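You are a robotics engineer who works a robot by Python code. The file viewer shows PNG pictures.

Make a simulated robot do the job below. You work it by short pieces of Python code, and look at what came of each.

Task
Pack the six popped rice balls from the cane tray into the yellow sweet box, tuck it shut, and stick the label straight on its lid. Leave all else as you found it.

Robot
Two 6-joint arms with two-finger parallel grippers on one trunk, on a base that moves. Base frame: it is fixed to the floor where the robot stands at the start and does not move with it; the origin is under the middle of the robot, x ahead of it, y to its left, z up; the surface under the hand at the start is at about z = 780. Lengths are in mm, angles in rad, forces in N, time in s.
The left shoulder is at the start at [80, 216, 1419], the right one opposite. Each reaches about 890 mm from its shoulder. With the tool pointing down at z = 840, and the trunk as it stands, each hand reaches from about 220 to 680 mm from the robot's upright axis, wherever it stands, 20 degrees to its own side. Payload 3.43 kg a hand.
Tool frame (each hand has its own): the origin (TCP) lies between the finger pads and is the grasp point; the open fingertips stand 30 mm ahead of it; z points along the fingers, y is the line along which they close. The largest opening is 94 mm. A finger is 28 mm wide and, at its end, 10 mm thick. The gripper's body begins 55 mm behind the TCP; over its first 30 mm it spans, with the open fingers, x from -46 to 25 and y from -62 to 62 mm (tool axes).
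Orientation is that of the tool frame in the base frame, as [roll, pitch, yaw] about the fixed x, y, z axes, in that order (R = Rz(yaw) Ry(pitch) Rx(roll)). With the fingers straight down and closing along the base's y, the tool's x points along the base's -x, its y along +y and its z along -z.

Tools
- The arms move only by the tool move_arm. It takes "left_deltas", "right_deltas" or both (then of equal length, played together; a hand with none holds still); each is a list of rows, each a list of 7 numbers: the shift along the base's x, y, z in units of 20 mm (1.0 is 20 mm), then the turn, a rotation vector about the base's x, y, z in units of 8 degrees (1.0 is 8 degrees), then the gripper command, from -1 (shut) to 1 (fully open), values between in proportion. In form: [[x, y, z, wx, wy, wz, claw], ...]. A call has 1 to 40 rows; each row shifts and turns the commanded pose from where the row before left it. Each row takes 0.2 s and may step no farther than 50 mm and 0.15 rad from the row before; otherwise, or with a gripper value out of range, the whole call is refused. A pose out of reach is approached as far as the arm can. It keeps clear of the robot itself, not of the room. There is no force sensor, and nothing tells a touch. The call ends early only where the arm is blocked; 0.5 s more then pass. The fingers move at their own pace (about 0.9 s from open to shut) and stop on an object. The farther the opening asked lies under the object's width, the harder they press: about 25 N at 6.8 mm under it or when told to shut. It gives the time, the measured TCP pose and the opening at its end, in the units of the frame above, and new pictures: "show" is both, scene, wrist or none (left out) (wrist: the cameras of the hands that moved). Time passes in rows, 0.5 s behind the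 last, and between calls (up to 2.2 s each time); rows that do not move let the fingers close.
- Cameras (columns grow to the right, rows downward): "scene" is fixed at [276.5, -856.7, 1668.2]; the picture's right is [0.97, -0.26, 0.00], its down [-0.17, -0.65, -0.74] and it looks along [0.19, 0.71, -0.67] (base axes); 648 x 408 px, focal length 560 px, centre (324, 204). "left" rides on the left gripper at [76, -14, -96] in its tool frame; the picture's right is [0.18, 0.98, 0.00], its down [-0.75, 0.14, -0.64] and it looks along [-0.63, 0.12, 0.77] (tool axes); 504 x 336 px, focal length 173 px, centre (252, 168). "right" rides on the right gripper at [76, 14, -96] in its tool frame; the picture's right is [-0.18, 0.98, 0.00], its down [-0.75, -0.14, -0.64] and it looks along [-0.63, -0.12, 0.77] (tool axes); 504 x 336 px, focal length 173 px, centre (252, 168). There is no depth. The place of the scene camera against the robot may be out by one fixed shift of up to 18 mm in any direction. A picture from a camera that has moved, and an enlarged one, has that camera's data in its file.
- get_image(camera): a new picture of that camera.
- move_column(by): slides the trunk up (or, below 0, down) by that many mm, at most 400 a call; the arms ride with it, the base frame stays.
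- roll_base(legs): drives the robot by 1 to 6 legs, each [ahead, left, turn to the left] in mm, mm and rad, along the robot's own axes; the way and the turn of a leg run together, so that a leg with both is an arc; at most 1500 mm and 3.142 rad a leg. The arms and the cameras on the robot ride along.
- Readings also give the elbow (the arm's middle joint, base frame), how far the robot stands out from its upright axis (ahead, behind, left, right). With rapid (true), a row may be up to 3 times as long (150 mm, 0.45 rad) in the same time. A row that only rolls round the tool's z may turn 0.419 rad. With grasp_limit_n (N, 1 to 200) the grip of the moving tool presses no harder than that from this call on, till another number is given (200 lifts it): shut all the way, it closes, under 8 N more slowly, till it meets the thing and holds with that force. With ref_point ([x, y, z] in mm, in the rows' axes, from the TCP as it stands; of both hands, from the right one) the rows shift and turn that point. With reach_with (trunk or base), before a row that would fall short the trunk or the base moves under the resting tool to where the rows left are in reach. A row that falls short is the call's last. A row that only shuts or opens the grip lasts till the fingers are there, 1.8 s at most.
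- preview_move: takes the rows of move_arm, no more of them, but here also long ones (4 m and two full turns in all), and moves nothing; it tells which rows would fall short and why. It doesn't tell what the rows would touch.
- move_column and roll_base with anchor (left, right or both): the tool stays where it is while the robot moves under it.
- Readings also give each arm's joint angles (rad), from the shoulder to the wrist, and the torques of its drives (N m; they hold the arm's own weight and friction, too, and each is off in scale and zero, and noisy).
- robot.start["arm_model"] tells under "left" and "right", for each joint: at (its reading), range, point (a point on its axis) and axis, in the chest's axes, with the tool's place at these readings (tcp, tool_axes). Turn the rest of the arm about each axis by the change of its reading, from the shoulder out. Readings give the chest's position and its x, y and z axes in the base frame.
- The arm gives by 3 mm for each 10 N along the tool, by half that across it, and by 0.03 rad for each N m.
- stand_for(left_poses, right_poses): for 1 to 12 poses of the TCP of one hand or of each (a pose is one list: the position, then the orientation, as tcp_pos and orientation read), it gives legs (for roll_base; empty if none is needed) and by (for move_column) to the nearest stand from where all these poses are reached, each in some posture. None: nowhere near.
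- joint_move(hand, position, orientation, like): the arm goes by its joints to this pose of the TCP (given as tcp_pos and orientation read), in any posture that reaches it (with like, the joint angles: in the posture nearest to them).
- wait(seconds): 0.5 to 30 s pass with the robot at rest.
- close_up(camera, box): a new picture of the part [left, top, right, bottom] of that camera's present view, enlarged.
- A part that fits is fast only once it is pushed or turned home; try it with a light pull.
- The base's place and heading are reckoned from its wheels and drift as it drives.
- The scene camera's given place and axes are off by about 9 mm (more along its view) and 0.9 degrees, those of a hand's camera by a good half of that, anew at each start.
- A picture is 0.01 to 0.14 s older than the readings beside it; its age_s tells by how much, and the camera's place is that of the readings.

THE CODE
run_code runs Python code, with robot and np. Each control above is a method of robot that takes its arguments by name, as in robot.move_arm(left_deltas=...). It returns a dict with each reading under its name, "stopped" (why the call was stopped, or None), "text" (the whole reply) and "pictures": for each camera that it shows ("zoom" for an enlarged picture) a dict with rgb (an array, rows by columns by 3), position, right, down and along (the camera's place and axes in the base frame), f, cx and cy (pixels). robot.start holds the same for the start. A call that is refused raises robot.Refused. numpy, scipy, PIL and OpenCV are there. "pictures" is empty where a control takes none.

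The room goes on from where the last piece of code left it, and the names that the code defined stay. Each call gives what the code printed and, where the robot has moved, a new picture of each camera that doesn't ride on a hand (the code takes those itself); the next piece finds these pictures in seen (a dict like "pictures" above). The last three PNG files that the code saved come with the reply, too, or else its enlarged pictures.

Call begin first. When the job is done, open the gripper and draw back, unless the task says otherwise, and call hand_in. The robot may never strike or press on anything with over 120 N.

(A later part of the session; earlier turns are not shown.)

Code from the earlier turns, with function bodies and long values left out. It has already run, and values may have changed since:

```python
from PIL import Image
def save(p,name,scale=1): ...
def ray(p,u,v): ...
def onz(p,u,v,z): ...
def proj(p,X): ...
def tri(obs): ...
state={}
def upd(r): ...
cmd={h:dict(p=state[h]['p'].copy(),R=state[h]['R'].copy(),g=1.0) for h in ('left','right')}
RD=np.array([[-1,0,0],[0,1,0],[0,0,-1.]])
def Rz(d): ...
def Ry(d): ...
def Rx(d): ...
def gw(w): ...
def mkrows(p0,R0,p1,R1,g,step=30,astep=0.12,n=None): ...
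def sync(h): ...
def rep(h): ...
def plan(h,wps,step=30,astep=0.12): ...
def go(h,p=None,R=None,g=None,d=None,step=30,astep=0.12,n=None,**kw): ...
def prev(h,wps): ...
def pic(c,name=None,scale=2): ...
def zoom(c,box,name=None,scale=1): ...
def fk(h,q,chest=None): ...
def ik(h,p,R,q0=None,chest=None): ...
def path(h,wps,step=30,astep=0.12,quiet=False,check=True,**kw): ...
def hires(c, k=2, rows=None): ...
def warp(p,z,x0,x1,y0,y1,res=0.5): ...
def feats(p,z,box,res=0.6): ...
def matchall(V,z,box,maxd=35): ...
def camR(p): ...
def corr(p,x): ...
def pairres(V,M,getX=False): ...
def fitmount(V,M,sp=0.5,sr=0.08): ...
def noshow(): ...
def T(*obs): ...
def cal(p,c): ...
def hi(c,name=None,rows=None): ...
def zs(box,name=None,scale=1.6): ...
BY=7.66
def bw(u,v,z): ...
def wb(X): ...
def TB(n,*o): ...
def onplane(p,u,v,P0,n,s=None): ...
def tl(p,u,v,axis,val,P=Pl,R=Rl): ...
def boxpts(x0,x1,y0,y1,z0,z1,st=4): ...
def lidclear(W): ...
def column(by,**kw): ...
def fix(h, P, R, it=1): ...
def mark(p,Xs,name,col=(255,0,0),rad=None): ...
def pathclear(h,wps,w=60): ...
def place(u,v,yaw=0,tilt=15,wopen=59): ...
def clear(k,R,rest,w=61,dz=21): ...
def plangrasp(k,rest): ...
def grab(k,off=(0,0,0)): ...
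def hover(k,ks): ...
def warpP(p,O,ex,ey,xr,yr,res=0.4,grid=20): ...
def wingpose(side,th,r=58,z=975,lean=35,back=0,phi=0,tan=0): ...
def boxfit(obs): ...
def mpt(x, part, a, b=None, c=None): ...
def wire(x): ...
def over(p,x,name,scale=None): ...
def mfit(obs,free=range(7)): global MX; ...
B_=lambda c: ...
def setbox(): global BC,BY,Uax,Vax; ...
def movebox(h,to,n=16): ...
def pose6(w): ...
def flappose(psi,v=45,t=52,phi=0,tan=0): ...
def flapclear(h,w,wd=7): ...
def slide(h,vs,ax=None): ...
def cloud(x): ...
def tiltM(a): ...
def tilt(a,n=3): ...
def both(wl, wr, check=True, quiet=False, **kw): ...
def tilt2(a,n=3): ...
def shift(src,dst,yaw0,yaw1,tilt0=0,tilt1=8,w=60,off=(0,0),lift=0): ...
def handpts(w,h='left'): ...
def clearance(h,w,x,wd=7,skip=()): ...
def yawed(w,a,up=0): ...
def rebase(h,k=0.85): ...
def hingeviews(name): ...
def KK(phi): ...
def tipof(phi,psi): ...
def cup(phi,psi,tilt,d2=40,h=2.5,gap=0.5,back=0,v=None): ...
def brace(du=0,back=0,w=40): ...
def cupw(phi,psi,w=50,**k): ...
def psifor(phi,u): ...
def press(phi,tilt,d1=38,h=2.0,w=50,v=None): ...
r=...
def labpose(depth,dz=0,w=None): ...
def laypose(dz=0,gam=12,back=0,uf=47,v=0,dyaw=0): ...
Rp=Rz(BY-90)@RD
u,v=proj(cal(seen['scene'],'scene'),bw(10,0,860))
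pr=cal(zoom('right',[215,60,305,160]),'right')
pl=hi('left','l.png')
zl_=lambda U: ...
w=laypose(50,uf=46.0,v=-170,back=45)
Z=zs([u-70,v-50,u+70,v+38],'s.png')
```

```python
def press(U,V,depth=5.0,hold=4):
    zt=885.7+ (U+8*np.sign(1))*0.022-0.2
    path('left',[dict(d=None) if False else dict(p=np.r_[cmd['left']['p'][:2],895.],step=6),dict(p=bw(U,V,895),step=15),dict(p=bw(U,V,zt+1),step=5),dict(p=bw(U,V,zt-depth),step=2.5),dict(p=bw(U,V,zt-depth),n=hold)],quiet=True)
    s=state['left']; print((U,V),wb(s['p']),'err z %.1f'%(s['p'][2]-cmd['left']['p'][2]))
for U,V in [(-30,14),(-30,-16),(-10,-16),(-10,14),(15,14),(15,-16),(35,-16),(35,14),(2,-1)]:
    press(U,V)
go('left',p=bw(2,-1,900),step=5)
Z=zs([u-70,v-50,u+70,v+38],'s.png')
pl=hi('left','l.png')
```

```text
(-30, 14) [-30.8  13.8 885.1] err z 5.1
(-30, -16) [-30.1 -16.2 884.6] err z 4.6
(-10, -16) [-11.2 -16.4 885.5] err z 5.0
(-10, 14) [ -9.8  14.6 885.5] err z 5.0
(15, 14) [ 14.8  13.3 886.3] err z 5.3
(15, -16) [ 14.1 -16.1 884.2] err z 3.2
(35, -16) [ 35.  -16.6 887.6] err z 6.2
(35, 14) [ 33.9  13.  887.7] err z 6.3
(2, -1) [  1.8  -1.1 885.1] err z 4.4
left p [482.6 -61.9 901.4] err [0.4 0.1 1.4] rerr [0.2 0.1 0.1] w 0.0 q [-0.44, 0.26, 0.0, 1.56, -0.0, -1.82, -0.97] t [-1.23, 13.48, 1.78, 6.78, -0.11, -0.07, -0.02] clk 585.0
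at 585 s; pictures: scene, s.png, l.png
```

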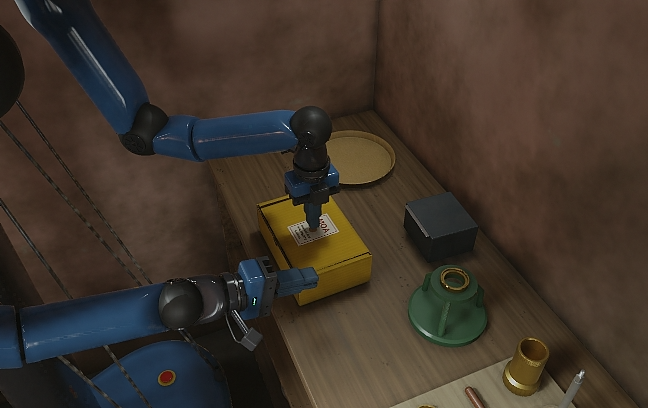

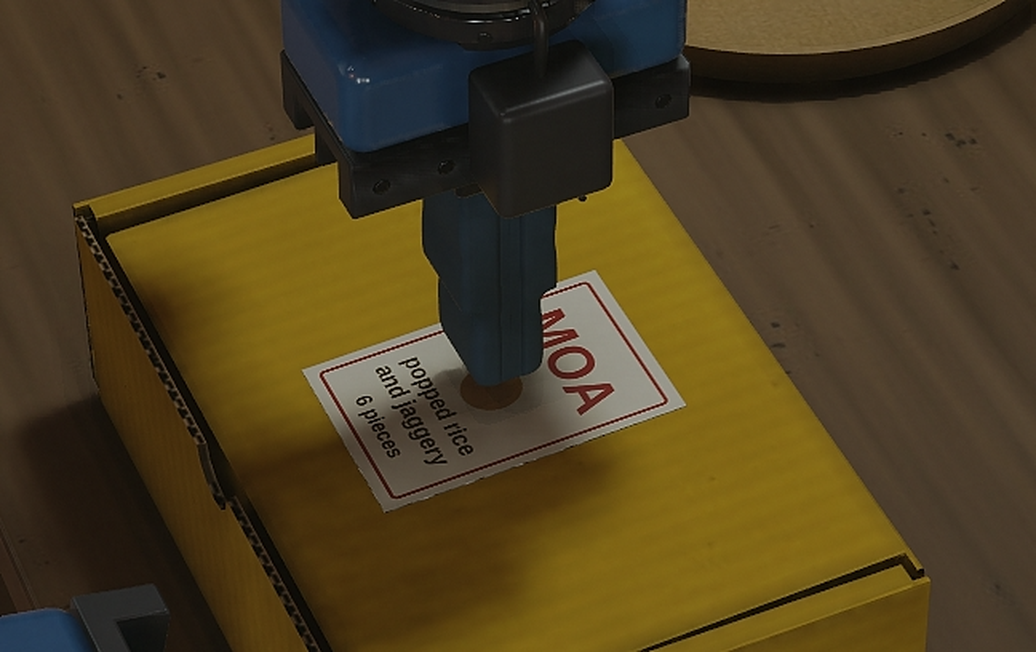

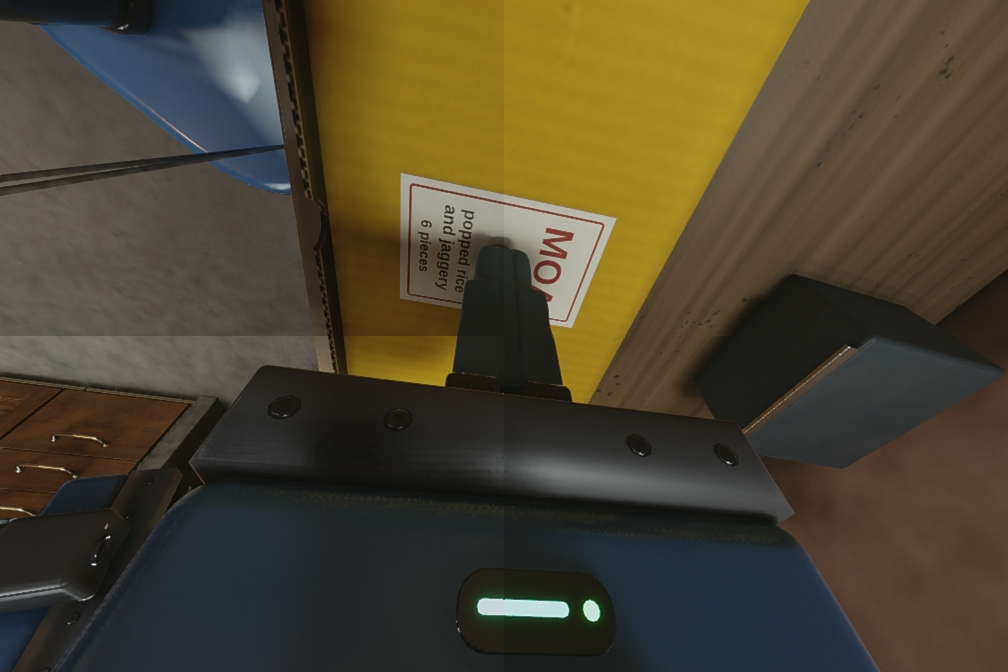

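```python
Z0=Z
go('left',p=bw(2,1,888),step=5)
go('left',p=bw(2,1,883.0),step=2)
go('left',p=bw(2,-4,883.0),step=1)
go('left',p=bw(2,-4,900),step=5)
Z=zs([u-70,v-50,u+70,v+38],'s.png')
import cv2
def shift(A,B,box):
    a=cv2.cvtColor(np.asarray(A['rgb']).astype(np.uint8),cv2.COLOR_RGB2GRAY).astype(np.float32); b=cv2.cvtColor(np.asarray(B['rgb']).astype(np.uint8),cv2.COLOR_RGB2GRAY).astype(np.float32)
    l,t,r,bt=[int(x/1.6) for x in box]
    m=14
    res=cv2.matchTemplate(b[max(t-m,0):bt+m,max(l-m,0):r+m],a[t:bt,l:r],cv2.TM_CCOEFF_NORMED)
    _,mx,_,loc=cv2.minMaxLoc(res); return loc[0]-m,loc[1]-m,round(mx,2)
print('label text',shift(Z0,Z,(345,385,440,500)),'label corner',shift(Z0,Z,(630,360,700,430)))
print('box BR',shift(Z0,Z,(860,530,950,610)),'box FL',shift(Z0,Z,(55,185,140,260)))
```

```text
left p [482.5 -60.3 886.9] err [ 0.6 -0.2 -1.1] rerr [0.2 0.1 0.1] w 0.0 q [-0.44, 0.25, 0.0, 1.53, -0.0, -1.78, -0.97] t [-1.18, 13.48, 1.86, 6.68, -0.11, 0.1, -0.01] clk 586.0
left p [482.9 -59.7 884.9] err [1.  0.4 1.9] rerr [0.2 0.  0.1] w 0.0 q [-0.44, 0.25, 0.0, 1.52, -0.0, -1.77, -0.97] t [-1.69, 9.61, 1.81, 5.11, -0.02, -0.28, 0.04] clk 586.7
left p [482.9 -65.1 885.7] err [ 0.3 -0.1  2.7] rerr [0.3 0.  0.2] w 0.0 q [-0.45, 0.25, 0.0, 1.51, -0.0, -1.77, -0.96] t [-2.45, 11.92, 1.86, 5.26, 0.4, 0.49, 0.0] clk 587.8
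left p [482.6 -66.3 900.3] err [-0.  -1.3  0.3] rerr [0.2 0.1 0.2] w 0.0 q [-0.45, 0.26, 0.0, 1.55, -0.0, -1.81, -0.96] t [-1.12, 12.98, 1.77, 6.87, -0.1, -0.06, -0.02] clk 589.0
label text (2, 4, 0.94) label corner (3, 4, 0.95)
box BR (3, 4, 0.96) box FL (2, 4, 0.97)
at 589 s; pictures: scene, s.png
```

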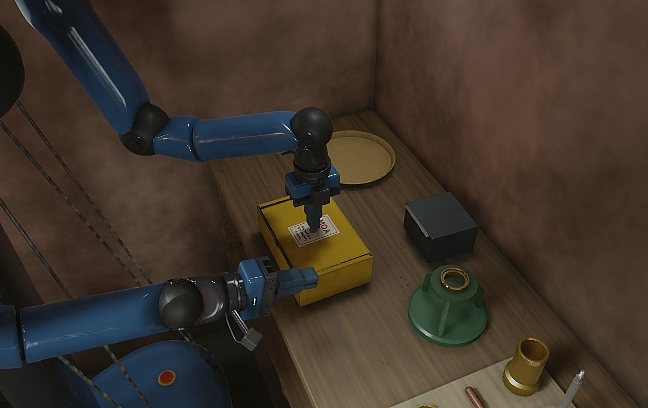

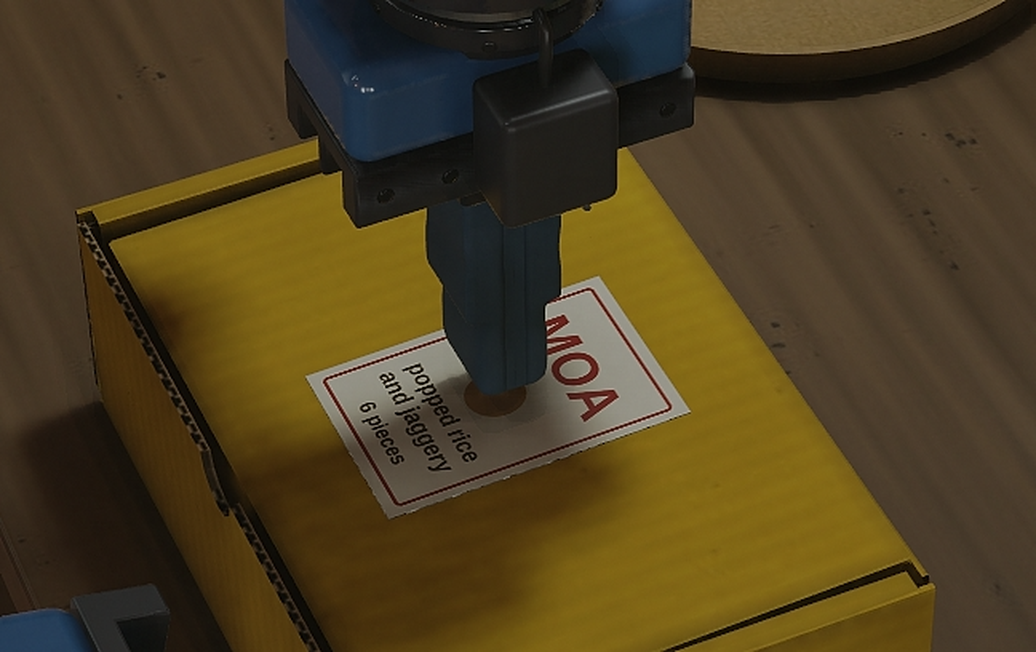

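```python
go('left',p=bw(2,60,965),R=Rz(BY-90)@Ry(-10)@RD,step=20)
go('left',g=1)
go('right',g=1)
pl=hi('left','l.png')
pr=hi('right','r.png')
Z=zs([u-75,v-50,u+75,v+85],'s.png')
```

```text
left p [473.1  -1.3 965.5] err [0.5 0.5 0.5] rerr [-0.   0.2  0.1] w 0.0 q [-0.24, 0.17, 0.0, 1.87, 0.18, -1.97, -1.1] t [-1.76, 11.66, 1.78, 6.29, -0.01, 0.03, -0.01] clk 590.8
left p [473.1  -2.4 964.9] err [ 0.5 -0.6 -0.1] rerr [0.  0.3 0.1] w 94.1 q [-0.24, 0.17, 0.0, 1.87, 0.18, -1.97, -1.1] t [-1.24, 11.7, 1.81, 6.56, 0.07, 0.12, -0.01] clk 592.0
right p [ 412.1 -244.7  929.6] err [ 1.2 -0.3  1.8] rerr [0.1 0.3 0. ] w 93.9 q [-0.2, -0.57, 0.0, 1.9, -2.19, -0.05, 0.63] t [-0.33, -1.04, -0.19, 6.3, -0.07, -0.69, 0.15] clk 593.4
at 593 s; pictures: scene, l.png, r.png, s.png
```

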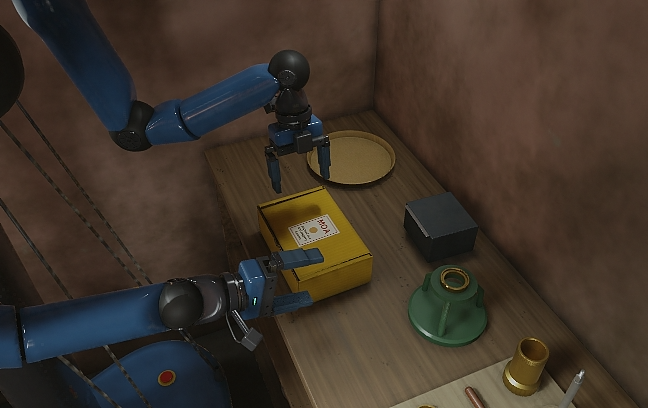

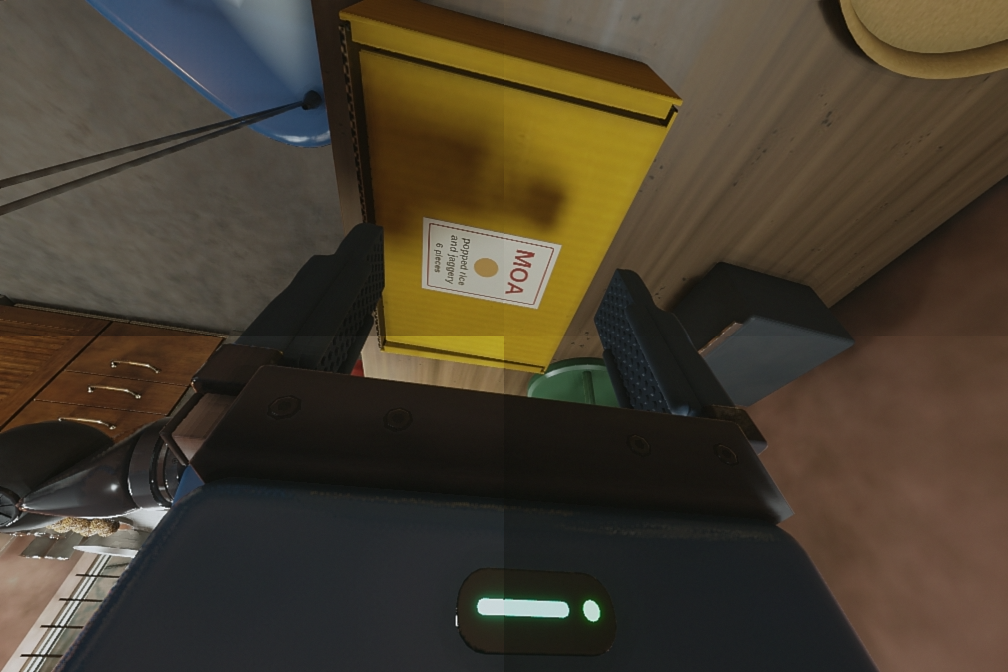

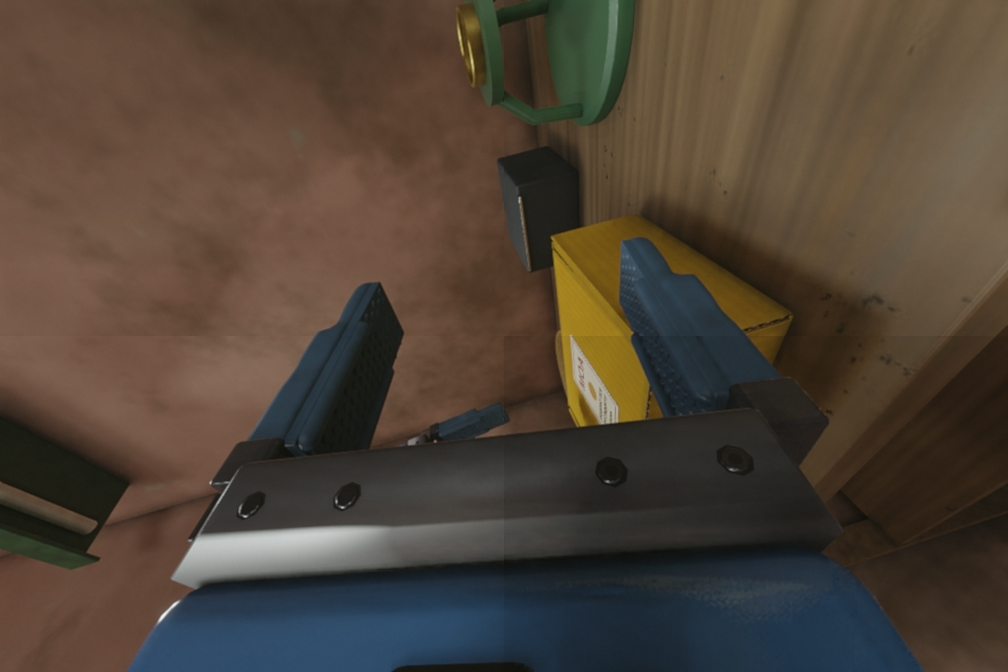

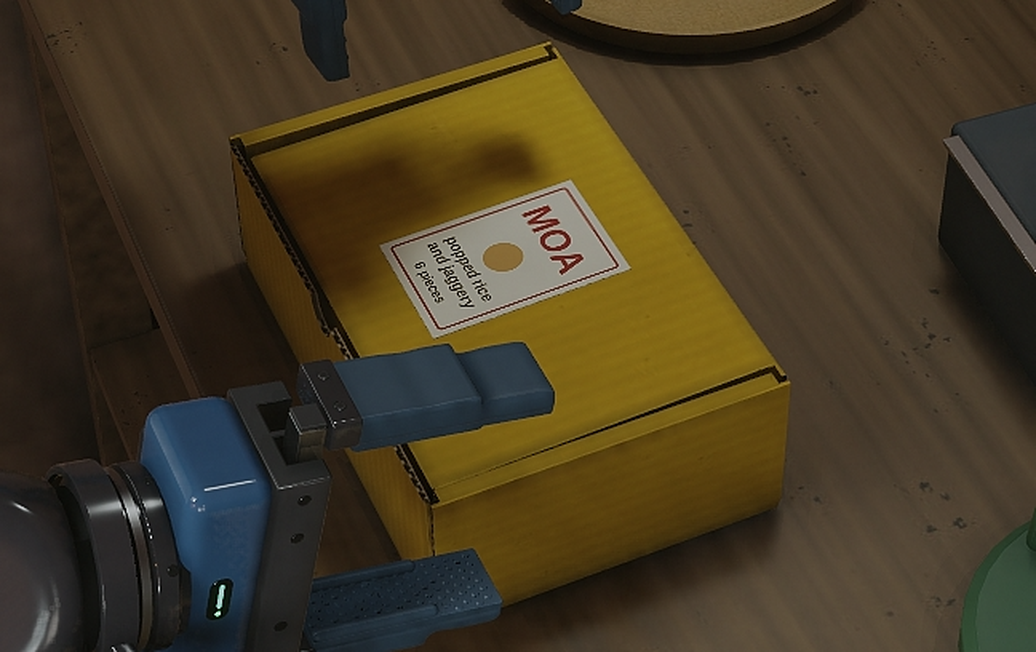

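```python
L=[wb(onz(pl,a,b,zl_(U))) for a,b,U in [(423,218,-45),(562,245,45),(538,308,45),(421,288,-45)]]
Bk=[wb(onz(pl,a,b,857.5)) for a,b in [(683,100),(545,372)]]
ang=lambda a,b: np.degrees(np.arctan2((a-b)[0],(a-b)[1]))
print(L,Bk,'label edges',ang(L[1],L[2]),ang(L[0],L[3]),ang(L[1],L[0])-90,ang(L[2],L[3])-90,'box',ang(*Bk))
go('right',d=[-15,-120,80],step=25)
go('left',p=[370,110,970],step=25)
robot.wait(seconds=5)
S1=robot.get_image(camera='scene')['pictures']['scene']
S0=robot.start['pictures']['scene']
Image.fromarray(np.vstack([np.asarray(S0['rgb']),np.asarray(S1['rgb'])]).astype(np.uint8)).resize((972,1224),Image.LANCZOS).save('c.png')
Z=zs([u-75,v-50,u+75,v+85],'s.png')
```

```text
[array([-41.7,  24.6, 855.3]), array([ 48.8,  25.5, 857.3]), array([ 49. , -34. , 857.3]), array([-42. , -35. , 855.3])] [array([ 78.6, 114.7, 857.5]), array([  79.1, -116.8,  857.5])] label edges -0.25709260143891643 0.32133463041724575 -0.5543274001436487 -0.6499562796183938 box -0.13626155941224258
NOT MOVED: right hand would fall short: row 4, 5, 6 (row 4: the arm would meet the robot's body; short by 24.0 mm and 0.0 rad; no clear posture reaches the last pose from here; it does with the base -100.0 mm ahead and 0.0 to the left; it does with the tool turned by [-0.017, -0.384, -0.367] rad about the base axes; with reach_with the robot looks for a place from which the rows are in reach)
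Traceback (most recent call last):
  File "code126", line 5, in <module>
    go('right',d=[-15,-120,80],step=25)
    ~~^^^^^^^^^^^^^^^^^^^^^^^^^^^^^^^^^
  File "code3", line 42, in go
    return path(h,[w],step,astep,**kw)
  File "code8", line 9, in path
    print('NOT MOVED:',t); raise RuntimeError('unreachable')
                           ^^^^^^^^^^^^^^^^^^^^^^^^^^^^^^^^^
RuntimeError: unreachable
at 593 s; pictures: scene
```

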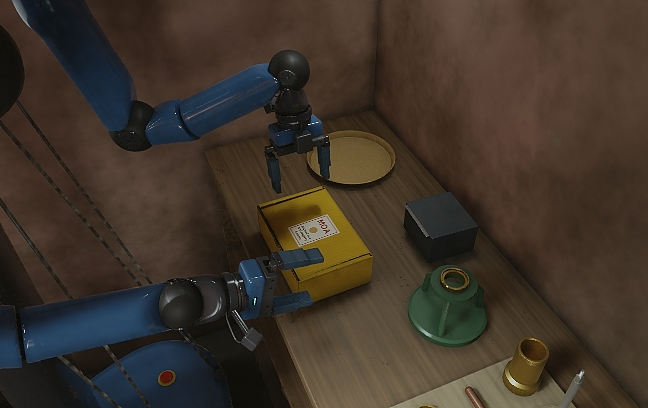

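```python
go('left',p=[400,90,968],step=25)
r=robot.move_column(by=110); print(r['text'][:600])
robot.wait(seconds=5)
S1=robot.get_image(camera='scene')['pictures']['scene']
S0=robot.start['pictures']['scene']
Image.fromarray(np.vstack([np.asarray(S0['rgb']),np.asarray(S1['rgb'])]).astype(np.uint8)).resize((972,1224),Image.LANCZOS).save('c.png')
Z=zs([u-75,v-50,u+75,v+85],'s.png')
```

```text
NOT MOVED: left hand would fall short: row 3, 4 (row 3: joint 5 at its end (1 is at the shoulder); short by 12.0 mm and 0.0 rad; the last pose is in reach with the trunk moved by 50.0 mm; with reach_with the robot looks for a place from which the rows are in reach)
Traceback (most recent call last):
  File "code127", line 1, in <module>
    go('left',p=[400,90,968],step=25)
    ~~^^^^^^^^^^^^^^^^^^^^^^^^^^^^^^^
  File "code3", line 42, in go
    return path(h,[w],step,astep,**kw)
  File "code8", line 9, in path
    print('NOT MOVED:',t); raise RuntimeError('unreachable')
                           ^^^^^^^^^^^^^^^^^^^^^^^^^^^^^^^^^
RuntimeError: unreachable
at 593 s; pictures: scene
```

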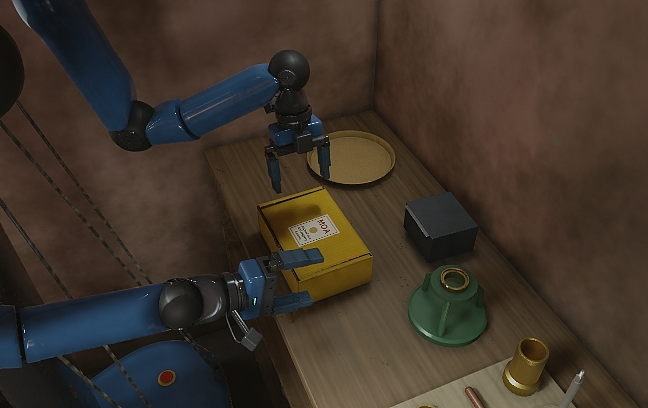

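```python
r=robot.move_column(by=120); print(r['text'][:900])
robot.wait(seconds=5)
S1=robot.get_image(camera='scene')['pictures']['scene']
S0=robot.start['pictures']['scene']
Image.fromarray(np.vstack([np.asarray(S0['rgb']),np.asarray(S1['rgb'])]).astype(np.uint8)).resize((972,1224),Image.LANCZOS).save('c.png')
Z=zs([u-75,v-50,u+75,v+85],'s.png')
```

```text
clock: 595.2
left_tcp_pos: [473.2, -2.5, 1066.1]
left_orientation: [-3.137, 0.173, 1.73]
left_gripper_width: 94.1
left_joint angles: [-0.241, 0.171, 0.0, 1.869, 0.175, -1.97, -1.098]
left_joint torques: [-1.22, 11.66, 1.93, 6.77, 0.09, 0.02, 0.02]
left_elbow: [177.5, 104.5, 1160.4]
right_tcp_pos: [413.0, -245.8, 1028.5]
right_orientation: [-1.785, 0.002, -1.413]
right_gripper_width: 93.9
right_joint angles: [-0.199, -0.572, 0.0, 1.901, -2.206, -0.049, 0.646]
right_joint torques: [0.12, -1.64, -0.09, 6.34, 0.01, -0.63, 0.12]
right_elbow: [-81.3, -335.7, 1184.9]
right hand out of reach, approached as far as the arm can: row 1
trunk travel left (down, up): [-840.0, 0.0]
robot x, y, heading: [-1.1, -87.8, -0.0]
stands out: [535.0, 352.0, 361.0, 361.0]
chest position: [1.8, -86.9, 1507.4]
chest axes: [[1.0, 0.0006, -0.0003], [-0.0006, 1.0, 0.0], [0.0003, 0.0, 1.0]]
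at 600 s; pictures: scene, c.png, s.png
```

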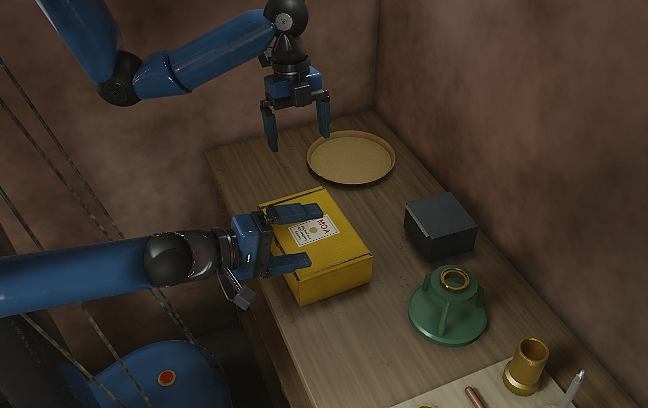

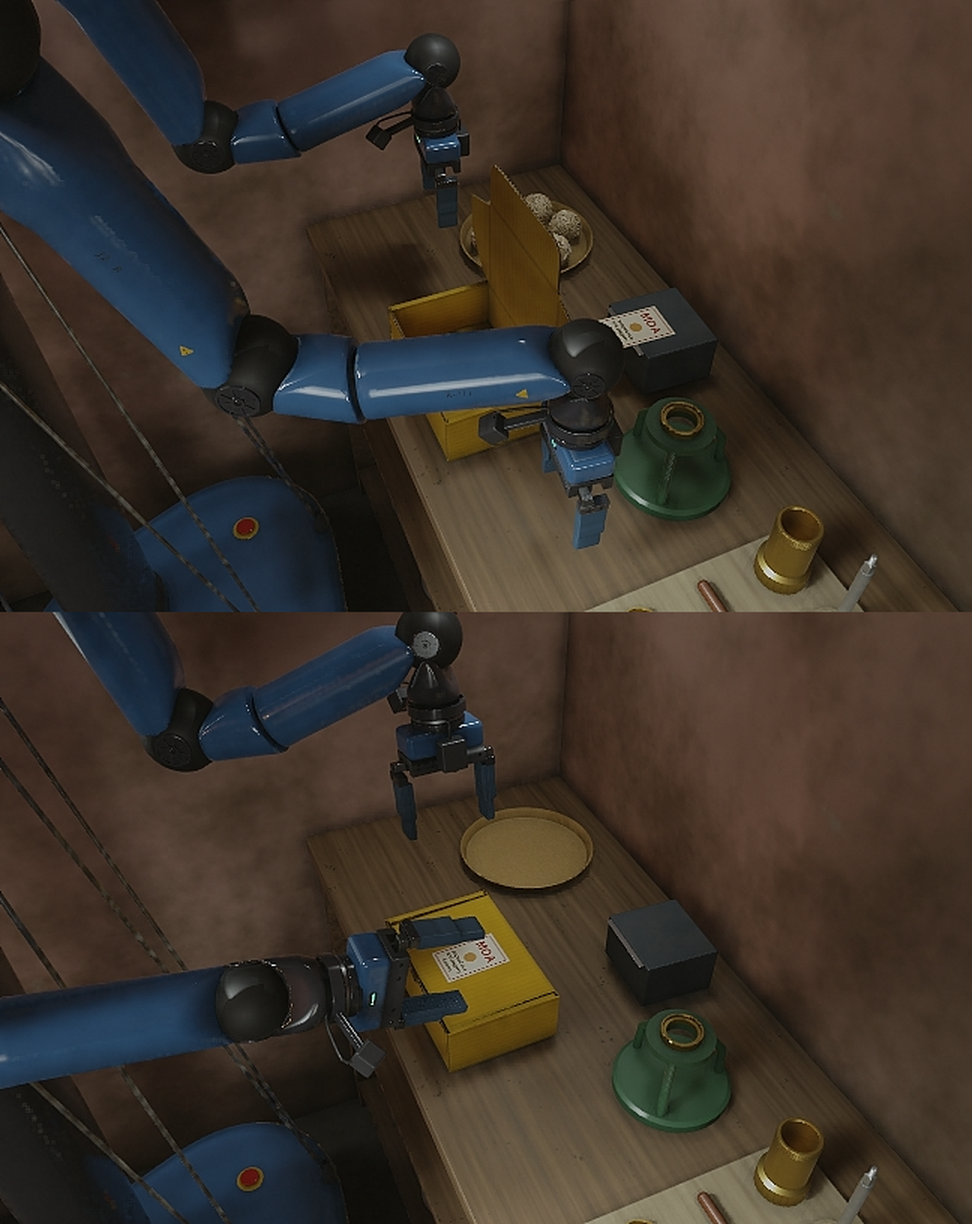

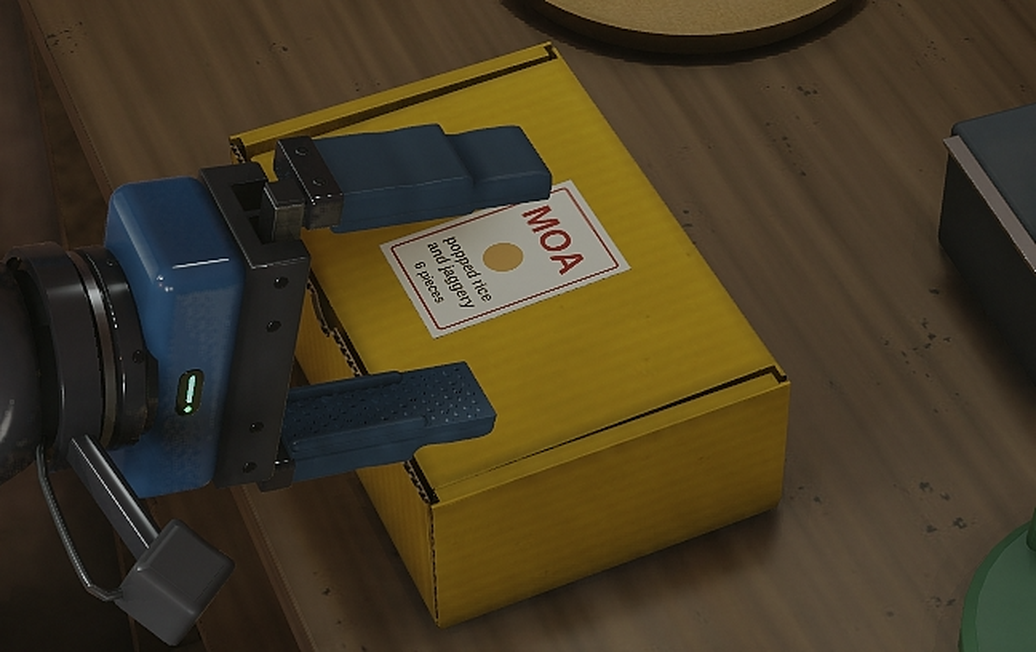

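Request:
hand_in()

```text
Handed in.
```

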